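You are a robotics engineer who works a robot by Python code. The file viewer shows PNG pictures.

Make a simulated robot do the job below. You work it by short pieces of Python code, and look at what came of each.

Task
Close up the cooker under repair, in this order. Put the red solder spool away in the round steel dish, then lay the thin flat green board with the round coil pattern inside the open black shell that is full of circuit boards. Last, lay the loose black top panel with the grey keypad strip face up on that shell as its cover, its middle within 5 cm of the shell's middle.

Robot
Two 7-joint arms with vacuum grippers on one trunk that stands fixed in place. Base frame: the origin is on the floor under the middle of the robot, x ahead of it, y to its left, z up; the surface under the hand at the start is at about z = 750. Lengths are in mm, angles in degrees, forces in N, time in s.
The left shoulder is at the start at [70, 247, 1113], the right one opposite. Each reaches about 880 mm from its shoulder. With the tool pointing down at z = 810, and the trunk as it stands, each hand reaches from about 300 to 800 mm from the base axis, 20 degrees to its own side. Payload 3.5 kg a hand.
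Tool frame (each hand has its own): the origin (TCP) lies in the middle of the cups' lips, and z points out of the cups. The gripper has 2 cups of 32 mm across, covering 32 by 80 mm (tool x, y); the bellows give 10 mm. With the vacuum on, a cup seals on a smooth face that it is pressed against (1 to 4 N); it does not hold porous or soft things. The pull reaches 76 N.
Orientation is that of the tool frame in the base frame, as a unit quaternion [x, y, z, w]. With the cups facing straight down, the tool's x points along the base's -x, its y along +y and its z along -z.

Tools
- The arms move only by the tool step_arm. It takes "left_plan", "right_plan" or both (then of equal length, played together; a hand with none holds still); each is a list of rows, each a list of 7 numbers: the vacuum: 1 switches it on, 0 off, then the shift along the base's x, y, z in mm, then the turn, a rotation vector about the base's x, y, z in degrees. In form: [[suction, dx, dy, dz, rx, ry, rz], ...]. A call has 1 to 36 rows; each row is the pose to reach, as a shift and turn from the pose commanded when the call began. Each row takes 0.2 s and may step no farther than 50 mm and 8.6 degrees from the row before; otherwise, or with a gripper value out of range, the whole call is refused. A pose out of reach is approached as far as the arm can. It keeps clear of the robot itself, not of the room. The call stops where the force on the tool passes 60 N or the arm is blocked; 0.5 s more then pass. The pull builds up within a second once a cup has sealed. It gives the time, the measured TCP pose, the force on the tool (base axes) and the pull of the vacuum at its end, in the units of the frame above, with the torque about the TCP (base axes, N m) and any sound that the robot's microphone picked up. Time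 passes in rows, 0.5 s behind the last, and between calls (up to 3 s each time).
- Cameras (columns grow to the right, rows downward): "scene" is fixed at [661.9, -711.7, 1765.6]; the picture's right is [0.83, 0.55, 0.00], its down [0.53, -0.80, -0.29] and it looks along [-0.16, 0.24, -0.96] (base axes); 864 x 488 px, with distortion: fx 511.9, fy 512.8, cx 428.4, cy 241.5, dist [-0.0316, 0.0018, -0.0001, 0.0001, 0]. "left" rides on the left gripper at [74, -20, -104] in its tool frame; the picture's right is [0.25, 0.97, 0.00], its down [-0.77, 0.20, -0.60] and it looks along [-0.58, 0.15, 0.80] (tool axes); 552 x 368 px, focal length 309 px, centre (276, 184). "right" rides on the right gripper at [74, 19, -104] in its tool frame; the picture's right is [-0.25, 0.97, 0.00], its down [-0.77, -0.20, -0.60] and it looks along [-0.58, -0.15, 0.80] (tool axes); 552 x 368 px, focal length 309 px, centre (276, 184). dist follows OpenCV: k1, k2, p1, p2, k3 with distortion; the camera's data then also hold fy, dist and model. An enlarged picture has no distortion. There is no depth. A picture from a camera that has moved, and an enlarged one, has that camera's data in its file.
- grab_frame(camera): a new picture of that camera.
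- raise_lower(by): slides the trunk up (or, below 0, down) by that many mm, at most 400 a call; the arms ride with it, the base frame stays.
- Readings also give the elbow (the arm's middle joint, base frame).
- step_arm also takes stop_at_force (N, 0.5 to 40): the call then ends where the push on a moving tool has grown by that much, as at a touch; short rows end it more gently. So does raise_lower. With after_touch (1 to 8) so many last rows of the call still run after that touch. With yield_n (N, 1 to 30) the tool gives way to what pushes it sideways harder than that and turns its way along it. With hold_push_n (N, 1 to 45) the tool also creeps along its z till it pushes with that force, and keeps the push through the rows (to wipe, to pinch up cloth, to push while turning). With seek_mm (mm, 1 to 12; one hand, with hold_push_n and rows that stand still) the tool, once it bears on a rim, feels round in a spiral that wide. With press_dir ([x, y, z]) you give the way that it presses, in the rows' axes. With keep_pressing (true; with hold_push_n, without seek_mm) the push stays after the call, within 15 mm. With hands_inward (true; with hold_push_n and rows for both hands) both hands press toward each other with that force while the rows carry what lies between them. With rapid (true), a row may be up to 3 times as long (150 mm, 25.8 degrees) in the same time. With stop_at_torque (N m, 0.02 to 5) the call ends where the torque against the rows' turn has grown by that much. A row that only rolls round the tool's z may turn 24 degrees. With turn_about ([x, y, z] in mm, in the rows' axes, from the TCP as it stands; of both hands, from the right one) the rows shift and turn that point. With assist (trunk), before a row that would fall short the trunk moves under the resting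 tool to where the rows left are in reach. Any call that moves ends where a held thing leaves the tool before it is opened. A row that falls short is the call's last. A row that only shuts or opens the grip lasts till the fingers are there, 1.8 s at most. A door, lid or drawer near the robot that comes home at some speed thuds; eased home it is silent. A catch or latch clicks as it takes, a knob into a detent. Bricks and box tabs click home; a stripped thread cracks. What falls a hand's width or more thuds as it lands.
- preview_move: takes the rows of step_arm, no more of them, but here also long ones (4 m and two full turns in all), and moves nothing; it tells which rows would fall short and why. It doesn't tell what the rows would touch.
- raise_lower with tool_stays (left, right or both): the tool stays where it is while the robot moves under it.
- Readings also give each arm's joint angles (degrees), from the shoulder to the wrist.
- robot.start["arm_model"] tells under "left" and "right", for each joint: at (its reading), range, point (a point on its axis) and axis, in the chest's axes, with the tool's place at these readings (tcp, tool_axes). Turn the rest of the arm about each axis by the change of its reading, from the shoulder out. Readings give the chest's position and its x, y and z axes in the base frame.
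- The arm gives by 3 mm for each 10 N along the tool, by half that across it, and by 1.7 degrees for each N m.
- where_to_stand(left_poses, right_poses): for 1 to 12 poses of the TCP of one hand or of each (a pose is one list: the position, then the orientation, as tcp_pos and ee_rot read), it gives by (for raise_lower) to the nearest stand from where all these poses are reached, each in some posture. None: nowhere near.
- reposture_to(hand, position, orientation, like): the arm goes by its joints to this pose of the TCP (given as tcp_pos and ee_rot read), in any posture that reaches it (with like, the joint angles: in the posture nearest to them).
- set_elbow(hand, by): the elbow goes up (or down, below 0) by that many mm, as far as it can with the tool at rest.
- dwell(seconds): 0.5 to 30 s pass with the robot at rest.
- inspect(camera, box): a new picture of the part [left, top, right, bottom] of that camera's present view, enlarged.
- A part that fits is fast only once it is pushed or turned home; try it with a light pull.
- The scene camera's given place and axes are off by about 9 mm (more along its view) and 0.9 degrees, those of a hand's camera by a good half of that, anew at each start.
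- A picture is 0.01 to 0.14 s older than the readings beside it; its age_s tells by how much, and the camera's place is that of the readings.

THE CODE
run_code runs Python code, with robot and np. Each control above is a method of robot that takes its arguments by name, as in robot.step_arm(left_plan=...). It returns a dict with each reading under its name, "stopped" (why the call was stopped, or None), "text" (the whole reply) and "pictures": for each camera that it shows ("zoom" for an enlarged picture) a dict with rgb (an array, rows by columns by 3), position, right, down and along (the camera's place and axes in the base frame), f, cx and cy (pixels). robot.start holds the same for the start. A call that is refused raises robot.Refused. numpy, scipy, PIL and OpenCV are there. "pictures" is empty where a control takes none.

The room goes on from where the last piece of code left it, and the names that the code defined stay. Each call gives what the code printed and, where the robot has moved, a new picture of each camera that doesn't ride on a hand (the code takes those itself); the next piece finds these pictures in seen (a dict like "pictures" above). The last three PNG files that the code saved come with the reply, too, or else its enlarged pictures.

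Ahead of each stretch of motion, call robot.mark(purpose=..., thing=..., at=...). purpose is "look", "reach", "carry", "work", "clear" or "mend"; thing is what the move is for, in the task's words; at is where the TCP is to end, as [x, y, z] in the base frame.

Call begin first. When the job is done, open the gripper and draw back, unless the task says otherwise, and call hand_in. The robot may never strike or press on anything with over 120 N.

Request:
begin()

```text
The code runs in /workdir/runs/start0.
clock: 0.0
left_tcp_pos: [589.5, -32.2, 1031.1]
left_ee_rot: [0.0, 1.0, 0.0, 0.001]
left_force: [-0.1, 0.1, 0.4]
left_moment: [0.0, 0.0, -0.05]
left_pull: 0.0
left_joint angles: [134.9, -16.1, 33.0, 68.7, 28.7, -62.5, 8.5]
left_elbow: [328.5, 130.0, 1332.3]
right_tcp_pos: [448.6, -478.5, 1038.6]
right_ee_rot: [0.0, 1.0, 0.0, 0.0]
right_force: [0.4, 0.5, 0.1]
right_moment: [-0.02, 0.0, 0.0]
right_pull: 0.0
right_joint angles: [148.8, 0.5, -47.9, 106.3, -33.1, -46.2, -18.3]
right_elbow: [275.3, -271.6, 1407.7]
trunk travel left (down, up): [-609.0, 231.0]
chest position: [-0.8, -1.7, 1113.4]
chest axes: [[1.0, 0.0002, -0.0002], [-0.0002, 1.0, 0.0002], [0.0002, -0.0002, 1.0]]
at 0 s; pictures: scene
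```

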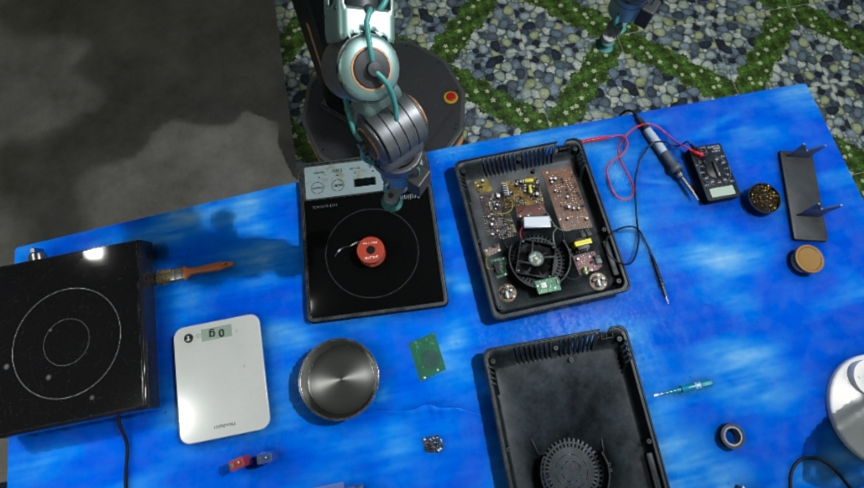

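```python
import cv2
from PIL import Image
print(robot.start.keys())
S=robot.start['pictures']['scene']
print({k:v for k,v in S.items() if k!='rgb'})
print(robot.start['arm_model'])
z1=robot.inspect(camera='scene',box=[270,140,470,340])
z2=robot.inspect(camera='scene',box=[440,125,650,335])
z3=robot.inspect(camera='scene',box=[280,300,480,460])
for z in (z1,z2,z3):
    print(z['text']); print({k:v for k,v in z['pictures']['zoom'].items() if k!='rgb'}, z['pictures']['zoom']['rgb'].shape)
```

```text
dict_keys(['stopped', 'text', 'clock', 'left_tcp_pos', 'left_ee_rot', 'left_force', 'left_moment', 'left_pull', 'left_joint angles', 'left_elbow', 'right_tcp_pos', 'right_ee_rot', 'right_force', 'right_moment', 'right_pull', 'right_joint angles', 'right_elbow', 'trunk travel left (down, up)', 'chest position', 'chest axes', 'pictures', 'arm_model'])
{'position': array([ 661.9, -711.7, 1765.6]), 'right': array([0.8329, 0.5535, 0.    ]), 'down': array([ 0.5305, -0.7983, -0.2852]), 'along': array([-0.1578,  0.2375, -0.9585]), 'f': 511.9, 'cx': 428.4, 'cy': 241.5, 'fy': 512.8, 'dist': array([-0.0316,  0.0018, -0.0001,  0.0001,  0.    ]), 'model': 'radial', 'age_s': 0.037}
{'left': {'at': [134.94, -16.08, 33.04, 68.74, 28.66, -62.46, 8.47], 'range': [[-66.0, 170.0], [-23.0, 147.0], [-147.0, 147.0], [2.0, 144.0], [-84.0, 84.0], [-115.0, 115.0], [-172.0, 172.0]], 'point': [[69.8, 174.4, 0.1], [69.8, 246.9, 0.0], [142.7, 217.2, 72.8], [327.8, 131.7, 220.8], [521.0, -21.1, 144.4], [589.2, -31.3, 108.5], [589.2, -31.3, 53.5]], 'axis': [[0.0, -1.0, 0.0002], [-0.7065, 0.0001, 0.7077], [-0.68, 0.2769, -0.6789], [0.5495, 0.8055, -0.2219], [0.4577, -0.068, 0.8865], [-0.1469, -0.9891, -0.0001], [0.0003, -0.0001, 1.0]], 'slides': [False, False, False, False, False, False, False], 'tcp': [589.1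, -31.2, -81.5], 'tool_axes': [[-1.0, -0.0003, 0.0003], [-0.0003, 1.0, 0.0001], [-0.0003, 0.0001, -1.0]]}, 'right': {'at': [148.85, 0.54, -47.89, 106.32, -33.14, -46.22, -18.33], 'range': [[-66.0, 170.0], [-23.0, 147.0], [-147.0, 147.0], [2.0, 144.0], [-84.0, 84.0], [-115.0, 115.0], [-172.0, 172.0]], 'point': [[69.8, -174.0, 0.1], [69.8, -246.5, 0.1], [125.3, -247.5, 91.8], [272.3, -272.9, 294.9], [395.7, -461.3, 169.1], [448.9, -479.0, 115.4], [448.9, -479.0, 60.4]], 'axis': [[0.0, -1.0, 0.0002], [0.8559, -0.0001, -0.5172], [0.5172, -0.0093, 0.8558], [0.6382, 0.6704, -0.3784], [-0.6566, 0.2174, -0.7223], [-0.3146, -0.9492, 0.0003], [0.0002, -0.0004, -1.0]], 'slides': [False, False, False, False, False, False, False], 'tcp': [449.0, -479.1, -74.6], 'tool_axes': [[-1.0, 0.0, -0.0002], [0.0, 1.0, -0.0004], [0.0002, -0.0004, -1.0]]}}
2.43 times; it has an f, cx and cy of its own
{'position': array([ 661.9, -711.7, 1765.6]), 'right': array([0.8329, 0.5535, 0.    ]), 'down': array([ 0.5305, -0.7983, -0.2852]), 'along': array([-0.1578,  0.2375, -0.9585]), 'f': 1241.8, 'cx': 574.3, 'cy': 246.7, 'age_s': 0.037} (486, 864, 3)
2.30 times; it has an f, cx and cy of its own
{'position': array([ 661.9, -711.7, 1765.6]), 'right': array([0.8329, 0.5535, 0.    ]), 'down': array([ 0.5305, -0.7983, -0.2852]), 'along': array([-0.1578,  0.2375, -0.9585]), 'f': 1179.4, 'cx': 161.3, 'cy': 269.7, 'age_s': 0.037} (486, 864, 3)
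3.01 times; it has an f, cx and cy of its own
{'position': array([ 661.9, -711.7, 1765.6]), 'right': array([0.8329, 0.5535, 0.    ]), 'down': array([ 0.5305, -0.7983, -0.2852]), 'along': array([-0.1578,  0.2375, -0.9585]), 'f': 1540.8, 'cx': 579.2, 'cy': -176.0, 'age_s': 0.037} (486, 864, 3)
at 0 s; pictures: 002_zoom.png, 003_zoom.png, 004_zoom.png
```

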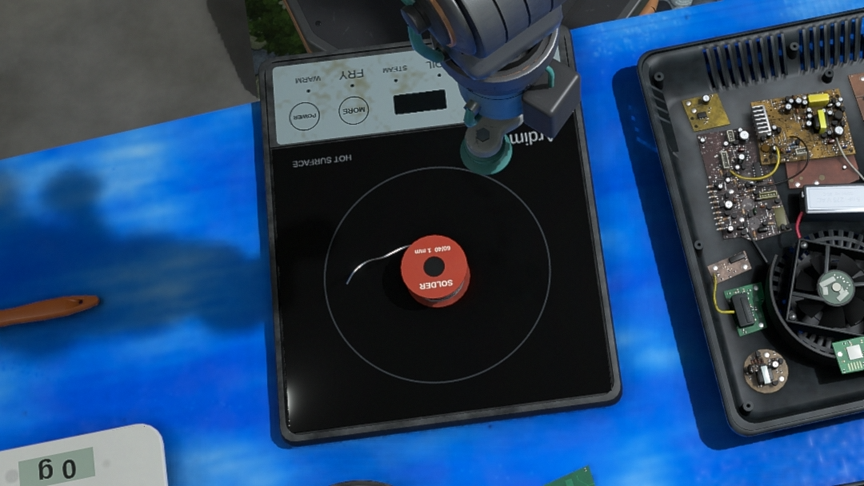

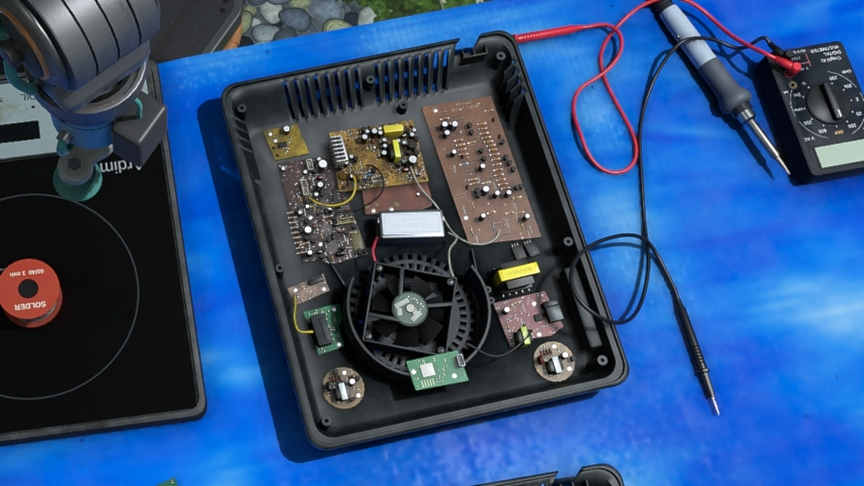

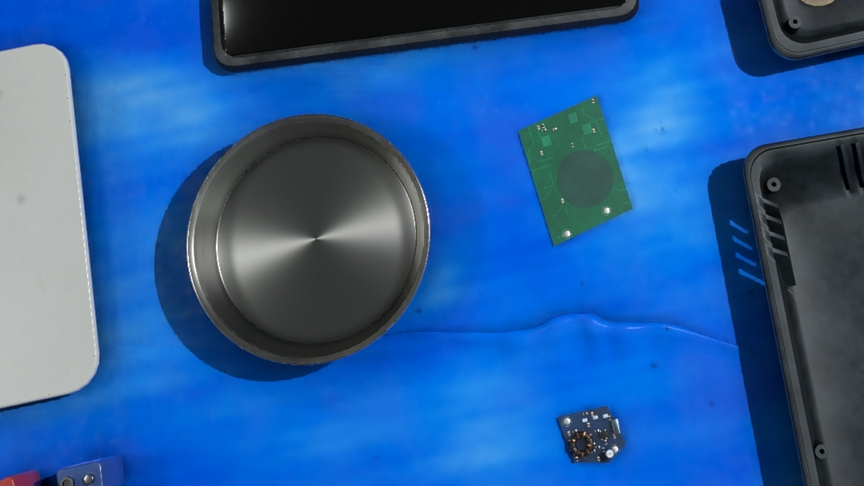

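```python
def ray(P,u,v):
    if 'dist' in P and P.get('dist') is not None:
        K=np.array([[P['f'],0,P['cx']],[0,P.get('fy',P['f']),P['cy']],[0,0,1]])
        x,y=cv2.undistortPoints(np.array([[[u,v]]],float),K,np.array(P['dist']))[0,0]
    else:
        x=(u-P['cx'])/P['f']; y=(v-P['cy'])/P['f']
    d=np.array(P['right'])*x+np.array(P['down'])*y+np.array(P['along'])
    return np.array(P['position'],float),d/np.linalg.norm(d)
def at(P,u,v,z):
    o,d=ray(P,u,v); return o+d*(z-o[2])/d[2]
def proj(P,p):
    q=np.array(p,float)-P['position']
    w=q@P['along']
    return np.array([P['cx']+P['f']*(q@P['right'])/w,P['cy']+P['f']*(q@P['down'])/w])
def tri(*obs):
    A=np.zeros((3,3));b=np.zeros(3);R=[]
    for P,u,v in obs:
        o,d=ray(P,u,v);M=np.eye(3)-np.outer(d,d);A+=M;b+=M@o;R.append((o,M))
    p=np.linalg.solve(A,b)
    return p,[round(float(np.linalg.norm(M@(p-o))),1) for o,M in R]
def save(P,n): Image.fromarray(P['rgb']).save(n)
np.set_printoptions(precision=1,suppress=True)
L0=robot.grab_frame(camera='left')['pictures']['left'];R0=robot.grab_frame(camera='right')['pictures']['right']
save(L0,'L0.png');save(R0,'R0.png')
Z1,Z2,Z3=[z['pictures']['zoom'] for z in (z1,z2,z3)]
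print('spool',at(Z1,434,266,800))
print('panel',[at(Z1,*p,770) for p in [(258,62),(572,25),(624,400),(282,446)]])
print('shell',[at(Z2,*p,800) for p in [(221,88),(510,29),(632,378),(314,453)]])
print('dish',at(Z3,316,238,752),'board',[at(Z3,*p,752) for p in [(518,130),(597,96),(633,208),(554,246)]])
```

```text
spool [ 417.6 -548.7  800. ]
panel [array([ 174.1, -477.8,  770. ]), array([ 383.2, -295.9,  770. ]), array([ 602.8, -550.3,  770. ]), array([ 395.5, -732.4,  770. ])]
shell [array([ 453.5, -301.5,  800. ]), array([ 640.6, -106.7,  800. ]), array([ 880.9, -334.1,  800. ]), array([ 693.2, -533.5,  800. ])]
dish [ 507.6 -781.8  752. ] board [array([ 576.5, -654.8,  752. ]), array([ 607.1, -608.2,  752. ]), array([ 665.3, -654.7,  752. ]), array([ 636.4, -702.1,  752. ])]
at 0 s; pictures: L0.png, R0.png
```

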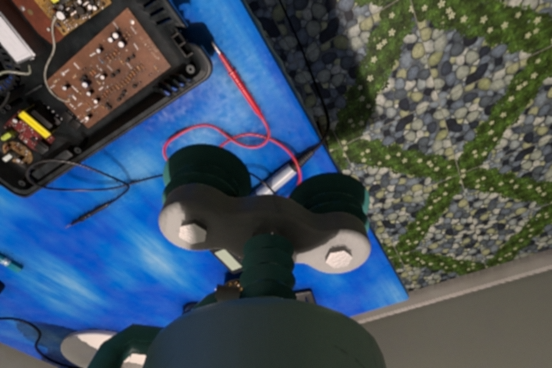

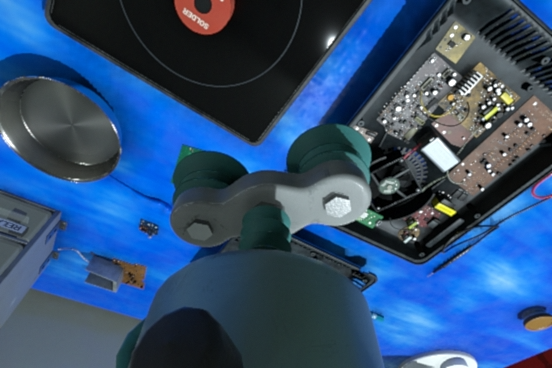

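```python
def insp(cam,box,name=None):
    r=robot.inspect(camera=cam,box=box); P=r['pictures']['zoom']
    if name: save(P,name)
    return P
RZ1=insp('right',[130,0,290,100],'a.png')
SZs=insp('scene',[325,225,405,275],'b.png')
SZb=insp('scene',[390,328,470,382],'c.png')
print({k:v for k,v in RZ1.items() if k!='rgb'})
```

```text
{'position': array([ 375.4, -459.7, 1141.9]), 'right': array([0.3, 1. , 0. ]), 'down': array([ 0.8, -0.2,  0.6]), 'along': array([ 0.6, -0.2, -0.8]), 'f': 1067.1, 'cx': 503.7, 'cy': 634.8, 'age_s': 0.028}
at 0 s; pictures: a.png, b.png, c.png
```

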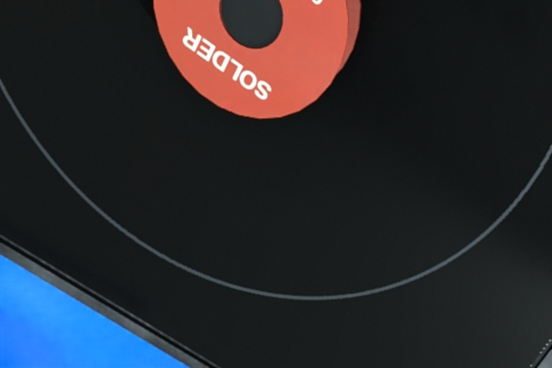

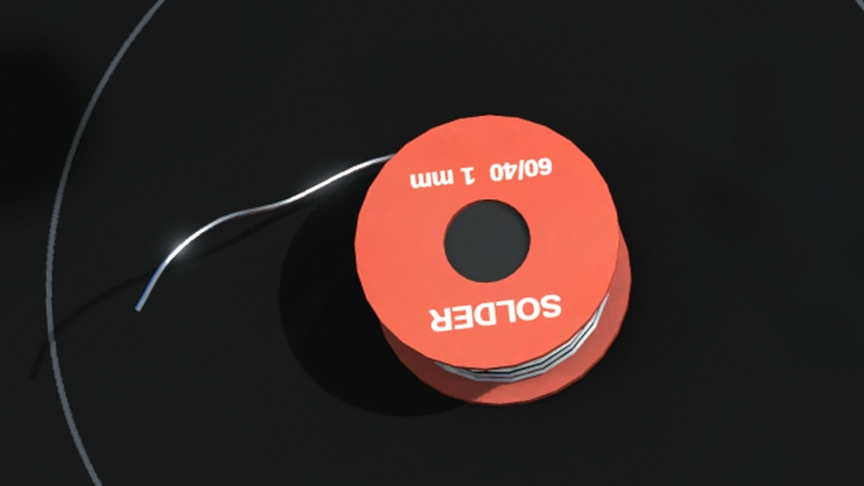

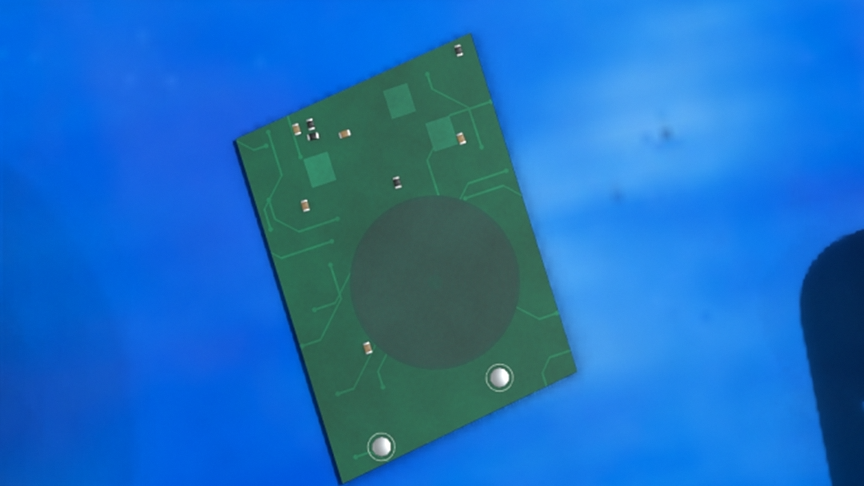

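```python
SZa=insp('scene',[450,135,610,235],'a.png')
SZc=insp('scene',[470,222,640,322],'b.png')
RZ2=insp('right',[340,0,552,280],'c.png')
print(tri((RZ1,251,10),(SZs,487,240)))
```

```text
(array([ 403.7, -544.6,  757.9]), [4.4, 4.4])
at 0 s; pictures: a.png, b.png, c.png
```

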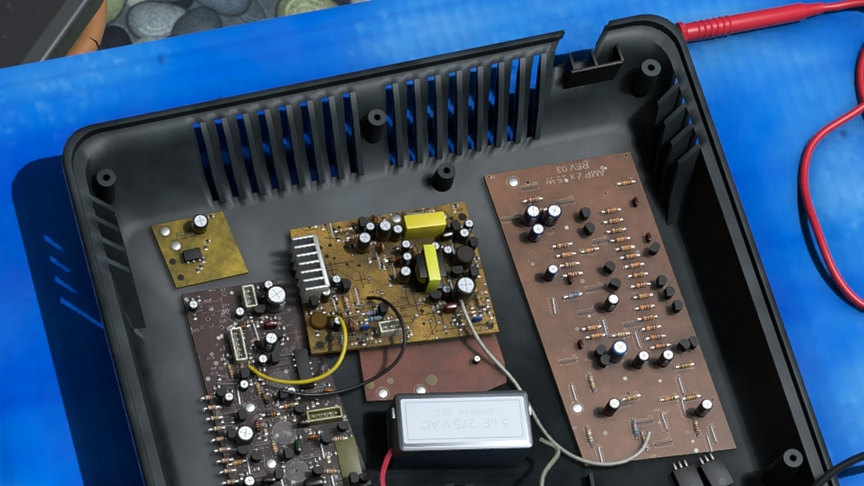

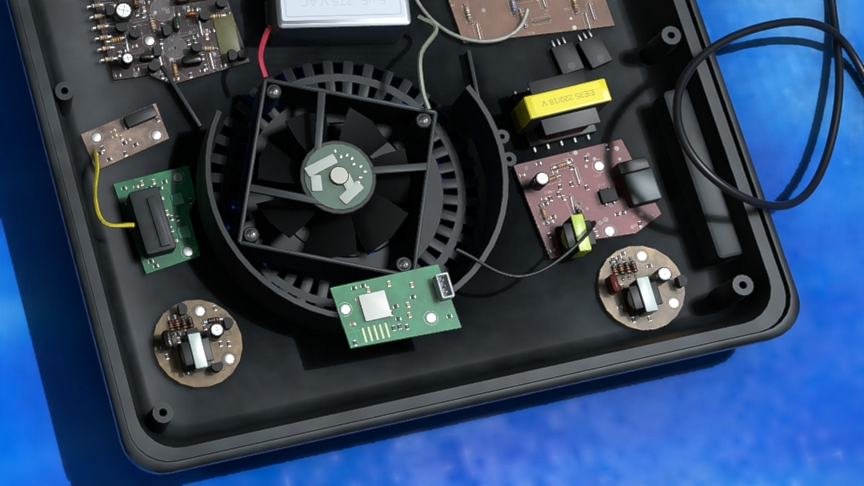

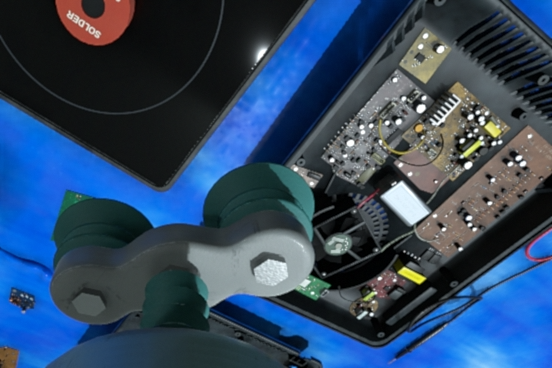

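```python
import time,os
def mosaic(cam,box,scale=4):
    # returns undistorted large picture for region box (px of the native view)
    P0=robot.grab_frame(camera=cam)['pictures'][cam]
    H,W=P0['rgb'].shape[:2]
    tw,th=W/scale,H/scale
    f=P0['f']*scale
    cx=(P0['cx']-box[0])*scale; cy=(P0['cy']-box[1])*scale
    OW,OH=int((box[2]-box[0])*scale),int((box[3]-box[1])*scale)
    out=np.zeros((OH,OW,3),np.uint8)
    nx=max(1,int(np.ceil((box[2]-box[0]-tw)/(tw*0.9)))+1); ny=max(1,int(np.ceil((box[3]-box[1]-th)/(th*0.9)))+1)
    for x in np.linspace(box[0],max(box[0],box[2]-tw),nx):
        for y in np.linspace(box[1],max(box[1],box[3]-th),ny):
            Z=robot.inspect(camera=cam,box=[int(x),int(y),min(W,int(x+tw)),min(H,int(y+th))])['pictures']['zoom']
            s=f/Z['f']
            M=np.array([[s,0,cx-s*Z['cx']],[0,s,cy-s*Z['cy']]])
            w=cv2.warpAffine(Z['rgb'],M,(OW,OH),flags=cv2.INTER_LINEAR)
            m=cv2.warpAffine(np.full(Z['rgb'].shape[:2],255,np.uint8),M,(OW,OH))==255
            out[m]=w[m]
    return dict(rgb=out,position=np.array(Z['position']),right=np.array(Z['right']),down=np.array(Z['down']),along=np.array(Z['along']),f=f,cx=cx,cy=cy)
t=time.time()
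MS=mosaic('scene',[270,110,700,470],4)
MR0=mosaic('right',[0,0,552,290],3)
ML0=mosaic('left',[0,0,330,240],3)
print(time.time()-t)
save(MS,'MS.png');save(MR0,'MR0.png');save(ML0,'ML0.png')
with np.printoptions(precision=4): print({k:v for k,v in MR0.items() if k!='rgb'})
```

```text
38.70839881896973
{'position': array([ 375.4, -459.7, 1141.9]), 'right': array([0.2537, 0.9673, 0.0011]), 'down': array([ 0.7699, -0.2027,  0.605 ]), 'along': array([ 0.5855, -0.1526, -0.7962]), 'f': 927.9000000000001, 'cx': 828.0, 'cy': 552.0}
at 0 s; pictures: MS.png, MR0.png, ML0.png
```

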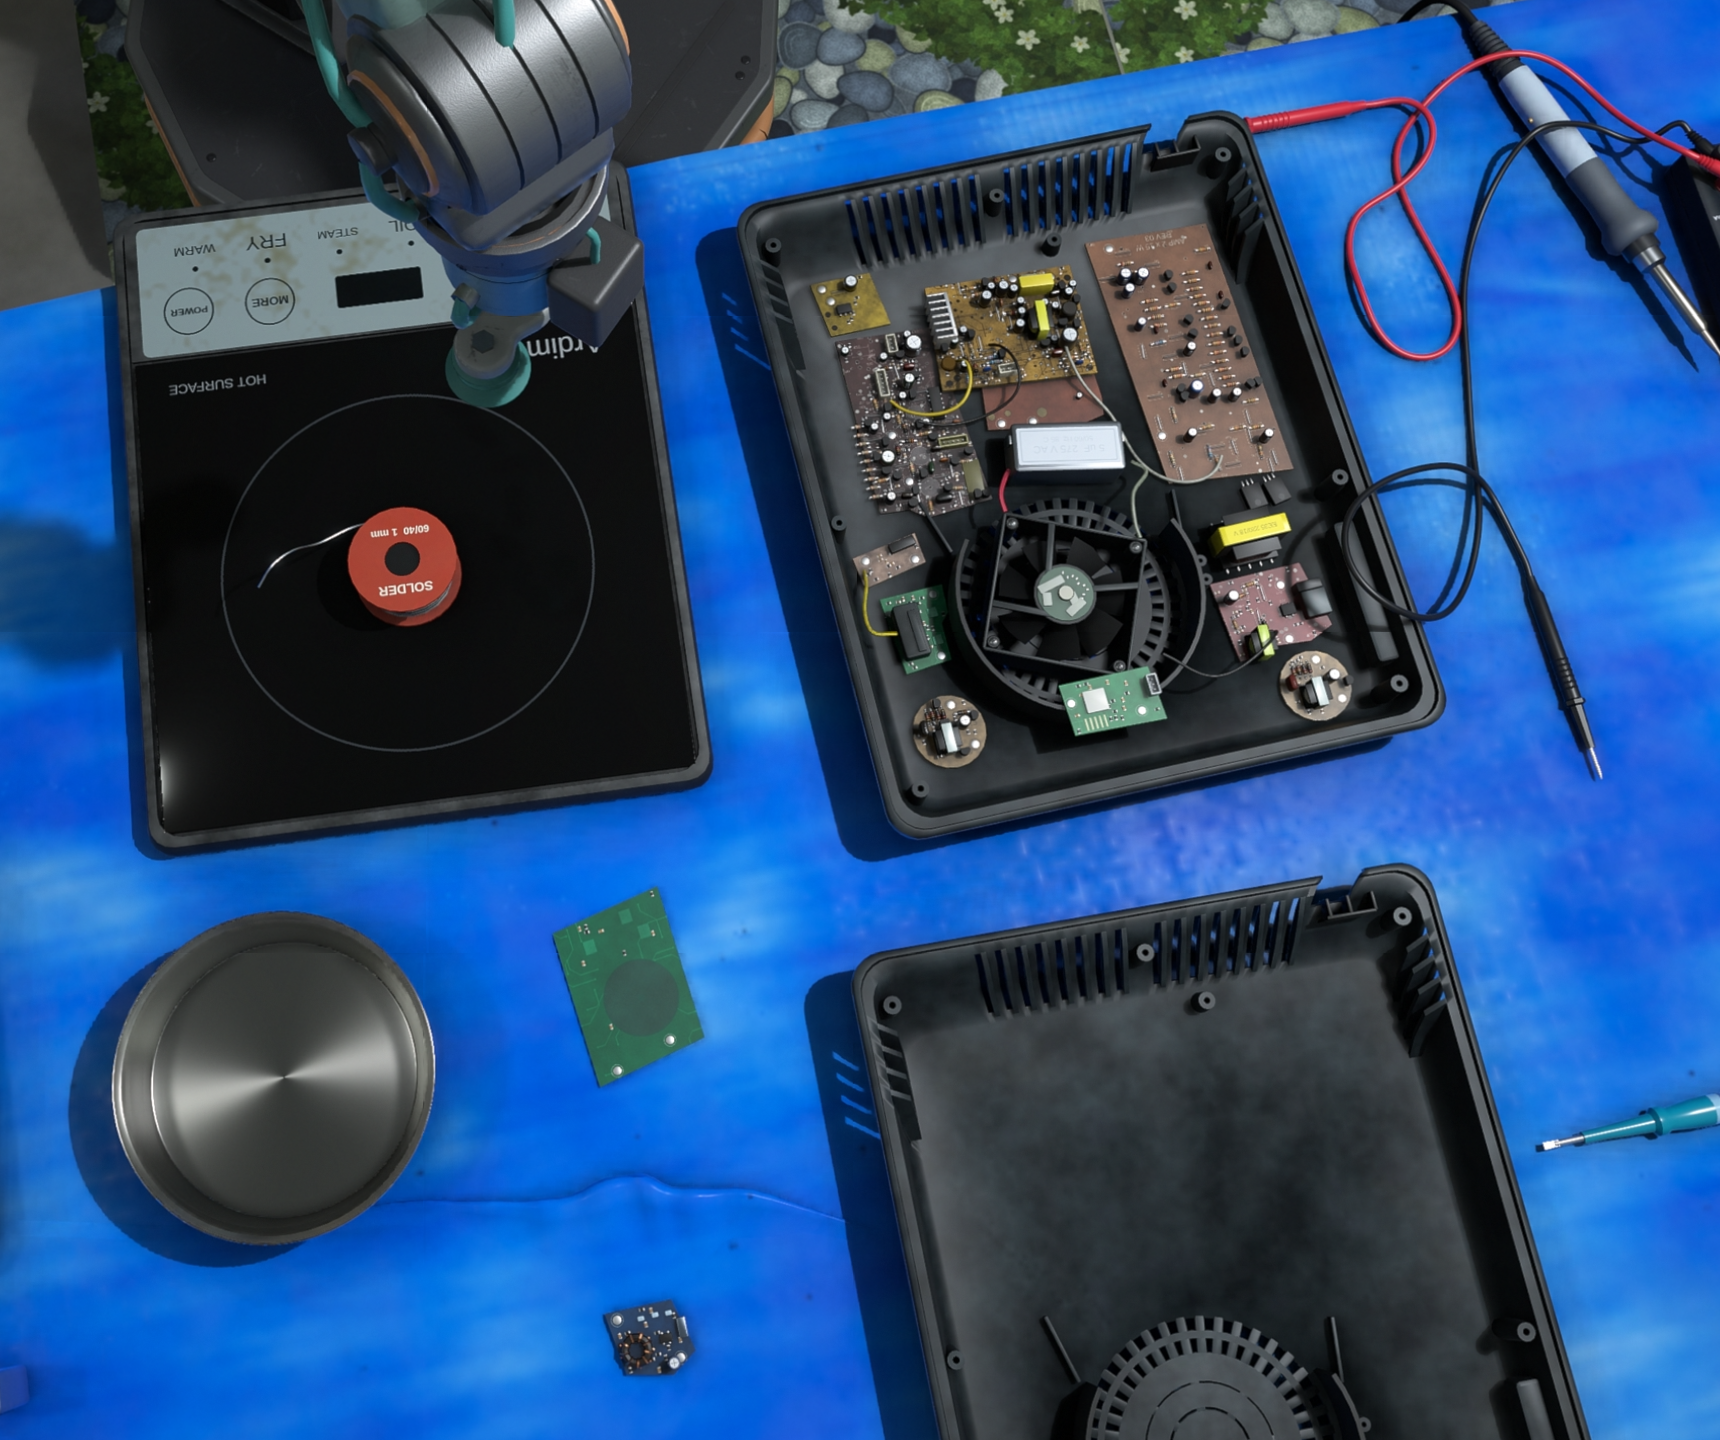

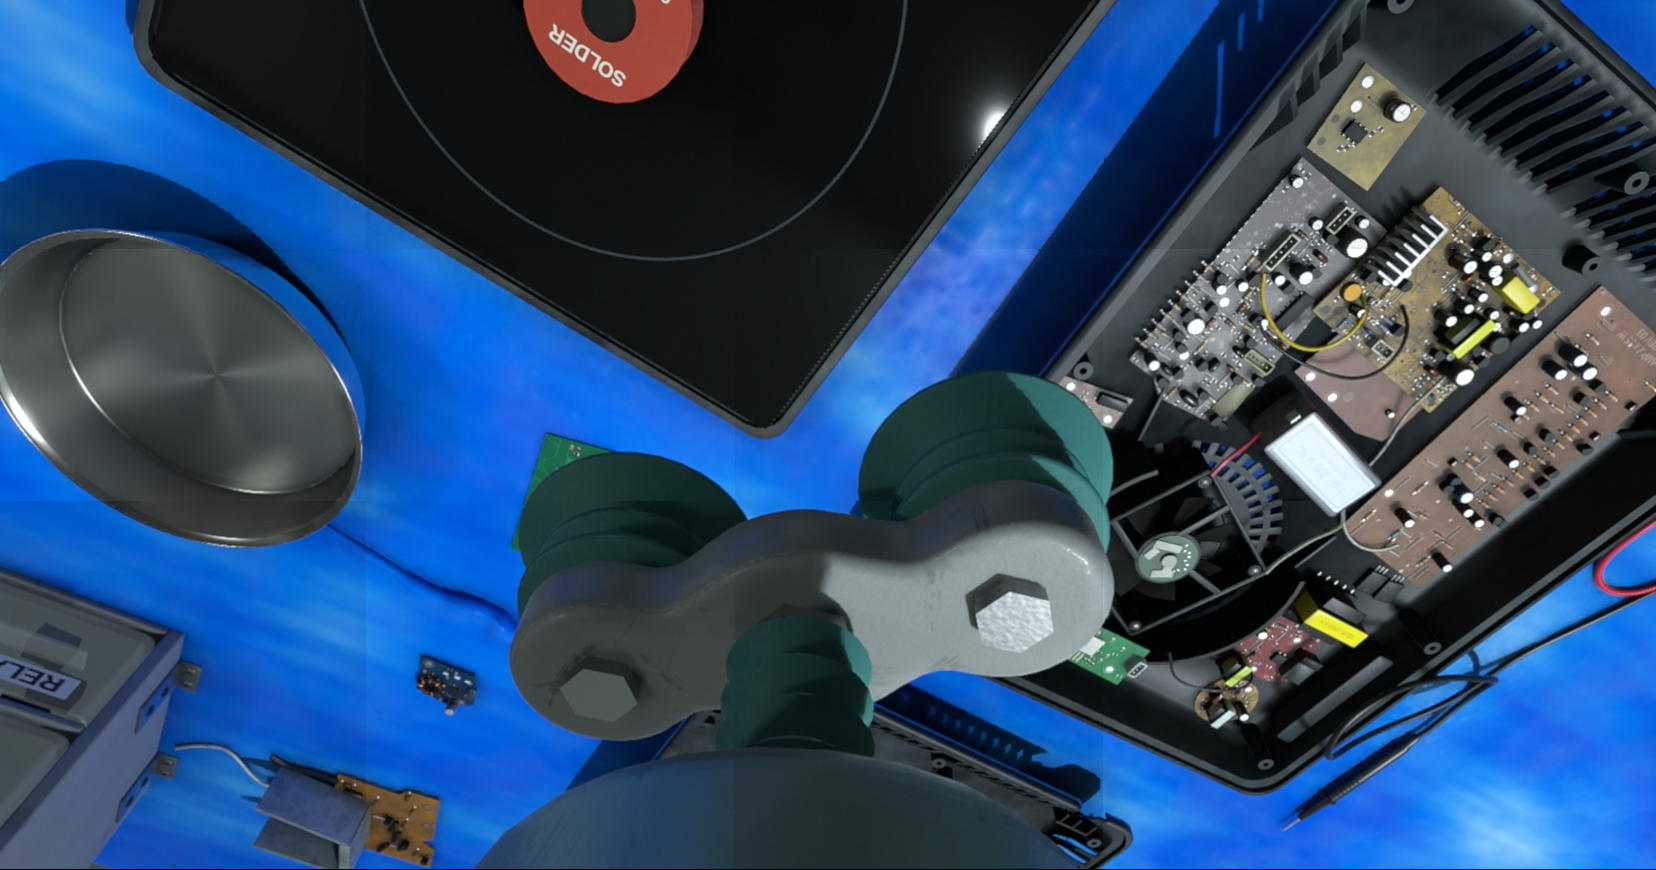

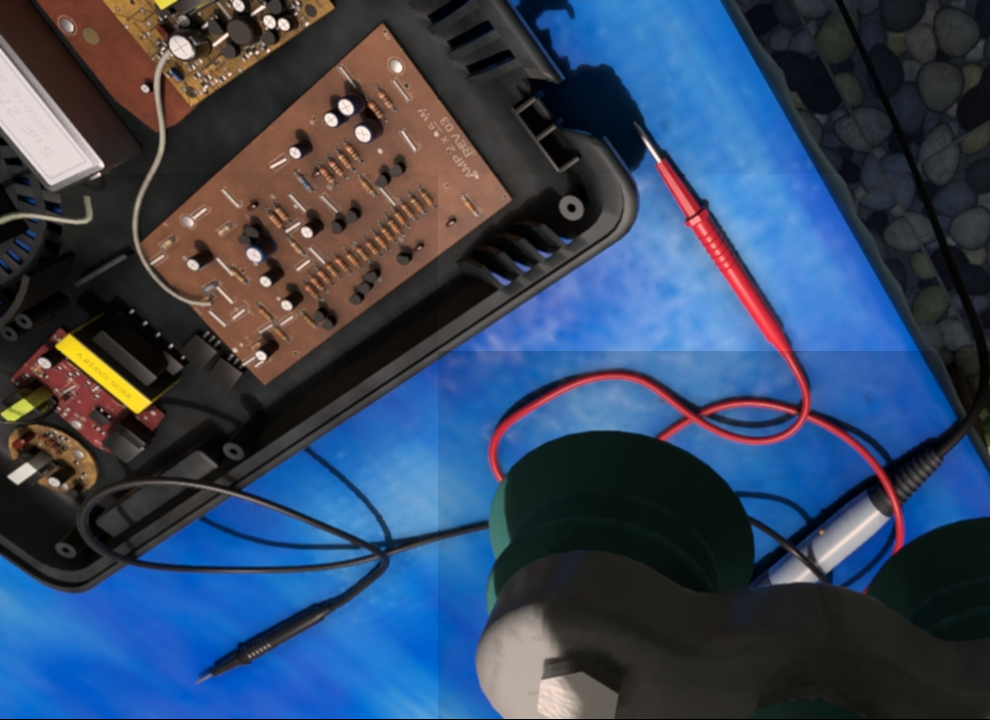

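```python
from scipy.optimize import least_squares
from scipy.spatial.transform import Rotation as Rot
views={'S':(MS,'scene'),'R0':(MR0,'right'),'L0':(ML0,'left')}
obs={
'spool':{'S':(403,558),'R0':(608,9)},
'dish':{'S':(284,1078),'R0':(217,375)},
'gb1':{'S':(554,933),'R0':(545,433)},
'gb4':{'S':(599,1086),'R0':(512,548)},
'y1':{'S':(811,284),'R0':(1365,62)},
'y3':{'S':(890,325),'R0':(1367,190)},
'y4':{'S':(831,336),'R0':(1307,147)},
'pTL':{'S':(773,245),'R0':(1400,3)},
'pML':{'S':(838,523),'R0':(1083,371)},
'pTM':{'S':(995,195),'R0':(1637,182)},
'pT2':{'S':(1053,244),'R0':(1592,266)},
'pMR':{'S':(1340,477),'R0':(1432,648),'L0':(233,451)},
'pBR':{'S':(1399,683),'R0':(1266,764),'L0':(66,550)},
'pTR':{'S':(1223,154),'L0':(571,208)},
'fan':{'S':(1065,594),'R0':(1168,559)},
'a1':{'S':(1087,243),'R0':(1601,286),'L0':(383,22)},
'a2':{'S':(1206,224),'L0':(512,201)},
'a3':{'S':(1293,469),'L0':(265,385),'R0':(1424,590)},
'probe':{'S':(1600,778),'R0':(1284,829),'L0':(197,682)},
'pad':{'S':(1109,249),'R0':(1606,311),'L0':(396,66)},
'cap':{'S':(1070,334),'R0':(1464,378),'L0':(181,47)},
'cap2':{'S':(674,1363),'R0':(449,711)},
'q1':{'S':(1402,916),'R0':(1097,845)},
'q2':{'S':(1145,953),'R0':(939,763)},
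}
def corr(P,x):
    B=np.array([P['right'],P['down'],P['along']]).T
    B2=B@Rot.from_rotvec(np.radians(x[3:])).as_matrix()
    Q=dict(P);Q['position']=np.array(P['position'])+B@x[:3];Q['right'],Q['down'],Q['along']=B2.T
    return Q
cams=['scene','right','left']
tR0=np.array(robot.start['right_tcp_pos']);tL0=np.array(robot.start['left_tcp_pos'])
zprior={'gb1':(751.6,4),'gb4':(751.6,4)}
def BA(verbose=True):
    names=list(obs)
    p0=np.array([tri(*[(views[v][0],*uv) for v,uv in obs[n].items()])[0] for n in names])
    vn=[v for v in views if views[v][1]!='scene']
    def unpack(x):
        C={c:x[6*i:6*i+6] for i,c in enumerate(cams)}
        h=x[18];E={v:x[19+6*i:25+6*i] for i,v in enumerate(vn)}
        pts=x[19+6*len(vn):].reshape(-1,3)
        V={v:corr(views[v][0],C[views[v][1]]+E.get(v,0)) for v in views}
        return C,h,E,pts,V
    def res(x):
        C,h,E,pts,V=unpack(x);r=[]
        for n,p in zip(names,pts):
            for v,uv in obs[n].items(): r+=list((proj(V[v],p)-uv)/1.3)
        for n,p in zip(names,pts):
            if n in zprior: r.append((p[2]-zprior[n][0])/zprior[n][1])
        r+=list((proj(V['S'],tR0+[0,-24,h])-(482,344))/3)
        r+=list((proj(V['R0'],tR0+[0,-24,h])-(598,695))/8)
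        r+=list((proj(V['R0'],tR0+[0,24,h])-(1013,620))/8)
        r+=list((proj(V['L0'],tL0+[0,-24,h])-(578,704))/10)
        r+=list(C['scene']/[5,5,8,.55,.55,.55])+list(C['right']/[3,3,4,.3,.3,.3])+list(C['left']/[3,3,4,.3,.3,.3])
        for v in vn: r+=list(E[v]/[.5,.5,.5,.08,.08,.08])
        return np.array(r)
    x0=np.concatenate([np.zeros(18),[35],np.zeros(6*len(vn)),p0.ravel()])
    s=least_squares(res,x0,loss='soft_l1',f_scale=2)
    C,h,E,pts,V=unpack(s.x)
    sd=np.sqrt(np.diag(np.linalg.inv(s.jac.T@s.jac)))[19+6*len(vn):].reshape(-1,3)
    if verbose:
        with np.printoptions(precision=2): print(s.cost,C,h)
        for n,p,e in zip(names,pts,sd): print(n,p,'sd',e,[round(float(np.linalg.norm(proj(V[v],p)-uv)),1) for v,uv in obs[n].items()])
    return C,dict(zip(names,pts)),V
C,PT,V=BA()
```

```text
20.29842133125674 {'scene': array([ -4.94,   0.12, -13.07,   0.98,  -0.01,   0.17]), 'right': array([ 3.37,  2.93,  1.21, -0.04, -0.01, -0.5 ]), 'left': array([ 1.57, -3.95,  5.32,  0.09,  0.1 , -0.07])} 29.198214196326102
spool [ 401.9 -537.5  800.2] sd [1.4 1.5 2.8] [0.0, 0.0]
dish [ 495.1 -774.1  761.2] sd [1.8 2.6 2.7] [0.7, 0.5]
gb1 [ 563.4 -645.9  753.5] sd [1.7 2.1 2.5] [1.3, 1.2]
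gb4 [ 623.1 -693.5  752.6] sd [1.9 2.4 2.5] [0.8, 0.8]
y1 [ 487.2 -285.6  767.1] sd [1.6 1.5 3.7] [1.1, 0.6]
y3 [ 534.8 -281.   766.6] sd [1.7 1.5 3.5] [1.3, 0.8]
y4 [ 512.1 -304.9  767.8] sd [1.6 1.4 3.4] [0.3, 0.2]
pTL [ 463.6 -289.6  796.1] sd [1.5 1.5 3.5] [0.4, 0.2]
pML [ 572.4 -399.3  791.4] sd [1.5 1.3 2.9] [0.5, 0.4]
pTM [ 545.7 -197.7  791.4] sd [1.8 1.6 3.5] [0.1, 0.1]
pT2 [ 584.  -195.9  776.4] sd [1.9 1.7 3.6] [3.1, 1.3]
pMR [ 772.4 -239.2  792.7] sd [2.3 1.5 3.1] [1.1, 0.7, 0.2]
pBR [ 846.6 -318.5  792.5] sd [2.6 1.7 3.2] [0.8, 1.1, 0.5]
pTR [ 635.4 -111.2  794.4] sd [2.1 1.4 3.4] [0.2, 0.1]
fan [ 686.9 -366.7  785.3] sd [1.9 1.4 3. ] [0.1, 0.1]
a1 [ 598.8 -183.6  768. ] sd [1.9 1.4 3.3] [1.7, 0.8, 0.7]
a2 [ 647.5 -137.7  768.9] sd [2.1 1.5 3.5] [0.3, 0.2]
a3 [ 752.6 -235.5  769.3] sd [2.3 1.5 3.3] [2.2, 1.0, 2.2]
probe [ 958.7 -293.7  761.8] sd [3.2 2.  3.5] [0.3, 0.8, 0.4]
pad [ 611.2 -179.4  768.3] sd [1.9 1.4 3.3] [0.7, 0.2, 0.5]
cap [ 619.  -241.9  784.3] sd [1.8 1.3 3. ] [0.9, 0.4, 0.4]
cap2 [ 720.1 -777.7  762.2] sd [2.2 2.8 2.8] [0.8, 1.0]
q1 [ 899.7 -419.   792.8] sd [2.8 2.  3.1] [0.5, 0.6]
q2 [ 806.9 -500.7  786.8] sd [2.3 1.9 2.9] [0.5, 0.6]
at 0 s; pictures: none, as the robot has not moved
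```

```python
def ortho(P,c,ang,w,h,z,s=3):
    # picture: x to right along direction ang, up = ang+90
    a=np.radians(ang);e1=np.array([np.cos(a),np.sin(a),0]);e2=np.array([-np.sin(a),np.cos(a),0])
    W,H=int(w*s),int(h*s)
    dst=np.array([[0,0],[W,0],[W,H],[0,H]],np.float32)
    f=lambda u,v: np.array([c[0],c[1],z])+e1*(u-W/2)/s-e2*(v-H/2)/s
    src=np.array([proj(P,f(*d)) for d in dst],np.float32)
    M=cv2.getPerspectiveTransform(src,dst)
    return cv2.warpPerspective(P['rgb'],M,(W,H)),f
def gam(im,g=0.6): return (255*(im/255.)**g).astype(np.uint8)
print('glass corner BR',tri((V['S'],696,765),(V['R0'],765,426)))
print('glass corner BL',tri((V['S'],163,834),(V['R0'],151,50)))
o1,f1=ortho(V['S'],(378,-506),41,340,400,766)
o2,f2=ortho(V['S'],(655,-305),46,340,400,800)
o3,f3=ortho(V['R0'],(378,-506),41,340,400,766)
Image.fromarray(gam(o1)).save('a.png');Image.fromarray(gam(o2)).save('b.png');Image.fromarray(gam(o3)).save('c.png')
```

```text
glass corner BR (array([ 577.8, -539.1,  768. ]), [0.3, 0.3])
glass corner BL (array([ 375.5, -713. ,  763.3]), [0.1, 0.1])
at 0 s; pictures: a.png, b.png, c.png
```

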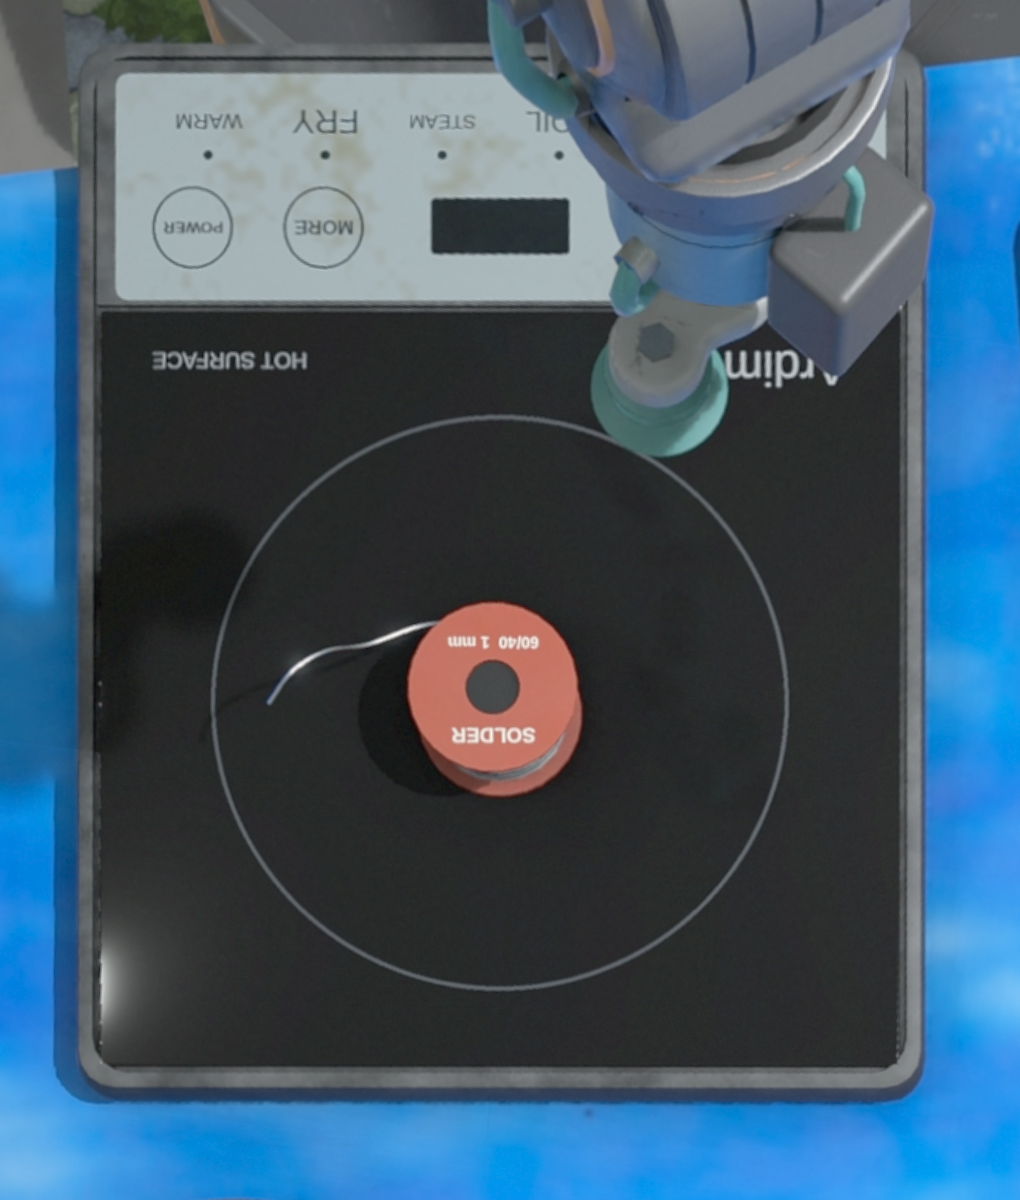

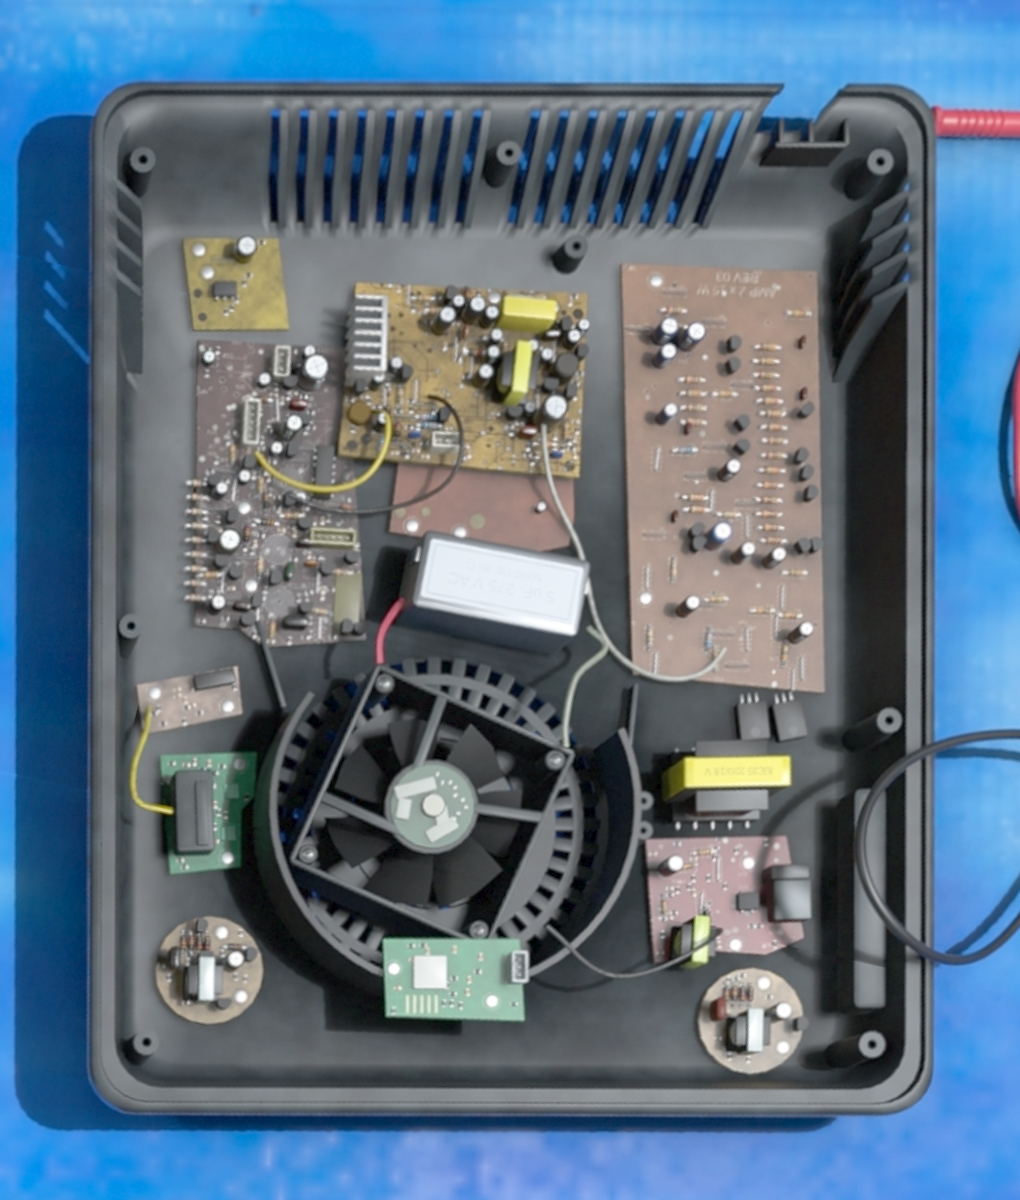

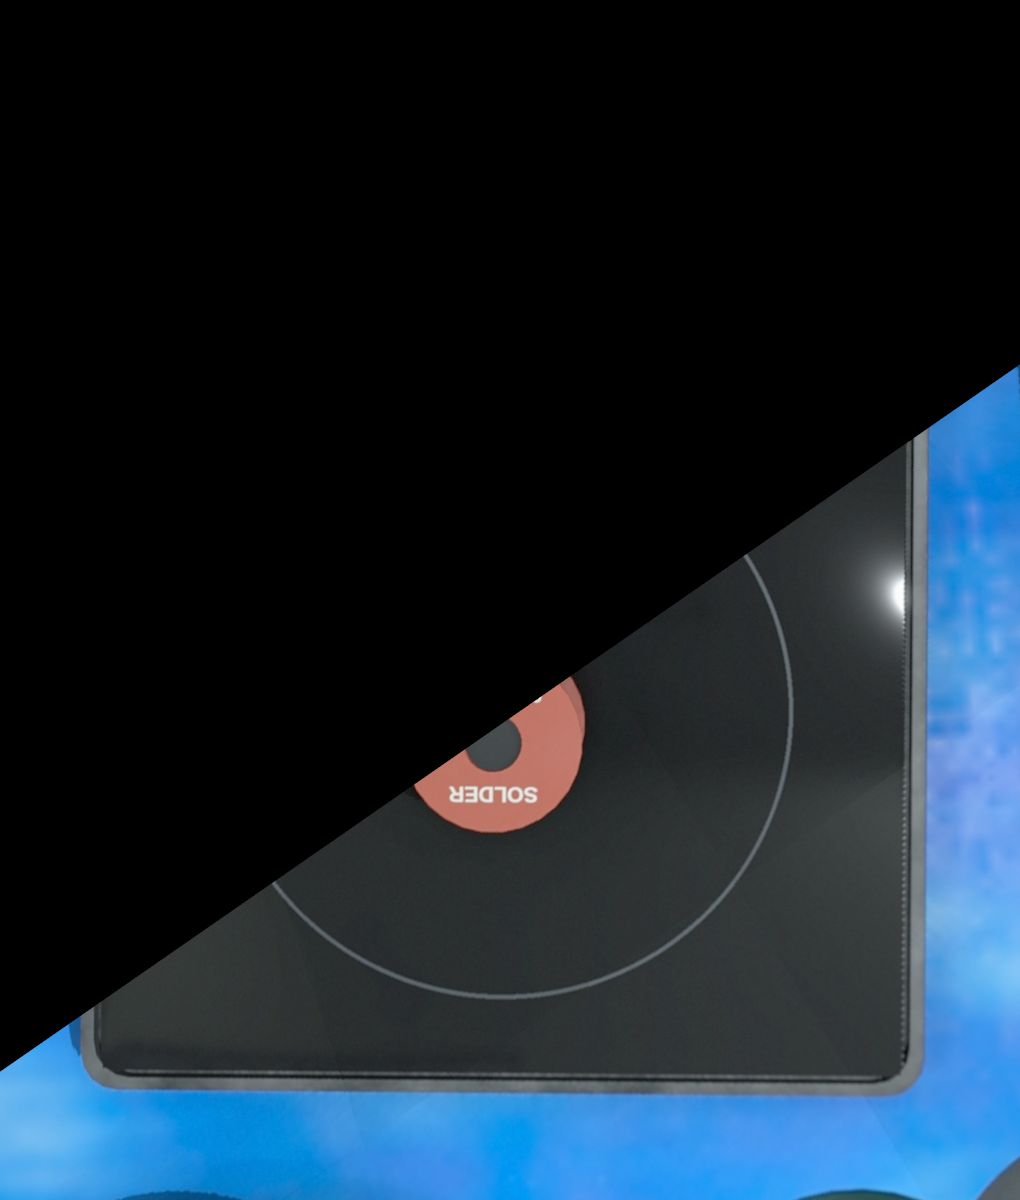

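```python
a=insp('scene',[590,210,670,275]);b=insp('left',[0,130,150,230]);c=insp('right',[410,200,520,280])
Image.fromarray(gam(a['rgb'])).save('a.png');Image.fromarray(cv2.resize(gam(b['rgb']),None,fx=2,fy=2)).save('b.png');Image.fromarray(cv2.resize(gam(c['rgb']),None,fx=2,fy=2)).save('c.png')
# lead curve
from scipy.interpolate import splprep,splev
cs=[(1476,480),(1440,466),(1400,473),(1365,495),(1344,535),(1352,575),(1385,603),(1420,618),(1450,607),(1470,570),(1479,520)]
cl=np.array([(385,555),(330,527),(270,501),(200,485),(140,482),(100,495),(83,520),(100,550),(150,566),(220,571),(300,567),(385,554)])
tck,_=splprep(cl.T,s=0);cl2=np.array(splev(np.linspace(0,1,300),tck)).T
for p in cs:
    d=[tri((V['S'],*p),(V['L0'],*q)) for q in cl2]
    e=np.array([np.linalg.norm(proj(V['S'],x[0])-p) for x in d])
    print(p,[(d[i][0],round(e[i],1)) for i in range(1,299) if e[i]<e[i-1] and e[i]<e[i+1]])
```

```text
(1476, 480) []
(1440, 466) [(array([ 813.7, -200.5,  783.4]), np.float64(0.1)), (array([ 807.2, -222.3,  825.5]), np.float64(0.1))]
(1400, 473) [(array([ 796.9, -220. ,  792.6]), np.float64(0.3)), (array([ 788.8, -249.8,  851.9]), np.float64(0.1))]
(1365, 495) [(array([ 786.5, -244.5,  801.5]), np.float64(0.1)), (array([ 780.6, -266.4,  846.6]), np.float64(0.3))]
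(1344, 535) [(array([ 786. , -274.3,  812.8]), np.float64(0.1))]
(1352, 575) [(array([ 802.5, -278.8,  786.5]), np.float64(0.1)), (array([ 799.5, -288.3,  808. ]), np.float64(0.1))]
(1385, 603) [(array([ 829.2, -266.6,  749.8]), np.float64(0.2)), (array([ 819.3, -293.3,  810.8]), np.float64(0.3))]
(1420, 618) [(array([ 852.3, -253.6,  726.6]), np.float64(0.1)), (array([ 838.5, -286.9,  801.8]), np.float64(0.2))]
(1450, 607) [(array([ 864. , -236.8,  720.9]), np.float64(0.1)), (array([ 851.7, -265.7,  784.5]), np.float64(0.2))]
(1470, 570) [(array([ 861.5, -217.4,  731.4]), np.float64(0.3)), (array([ 853.8, -236.6,  771.5]), np.float64(0.2))]
(1479, 520) [(array([ 849.5, -199.1,  750.3]), np.float64(0.3)), (array([ 847.8, -204.1,  760.2]), np.float64(0.2))]
at 0 s; pictures: a.png, b.png, c.png
```

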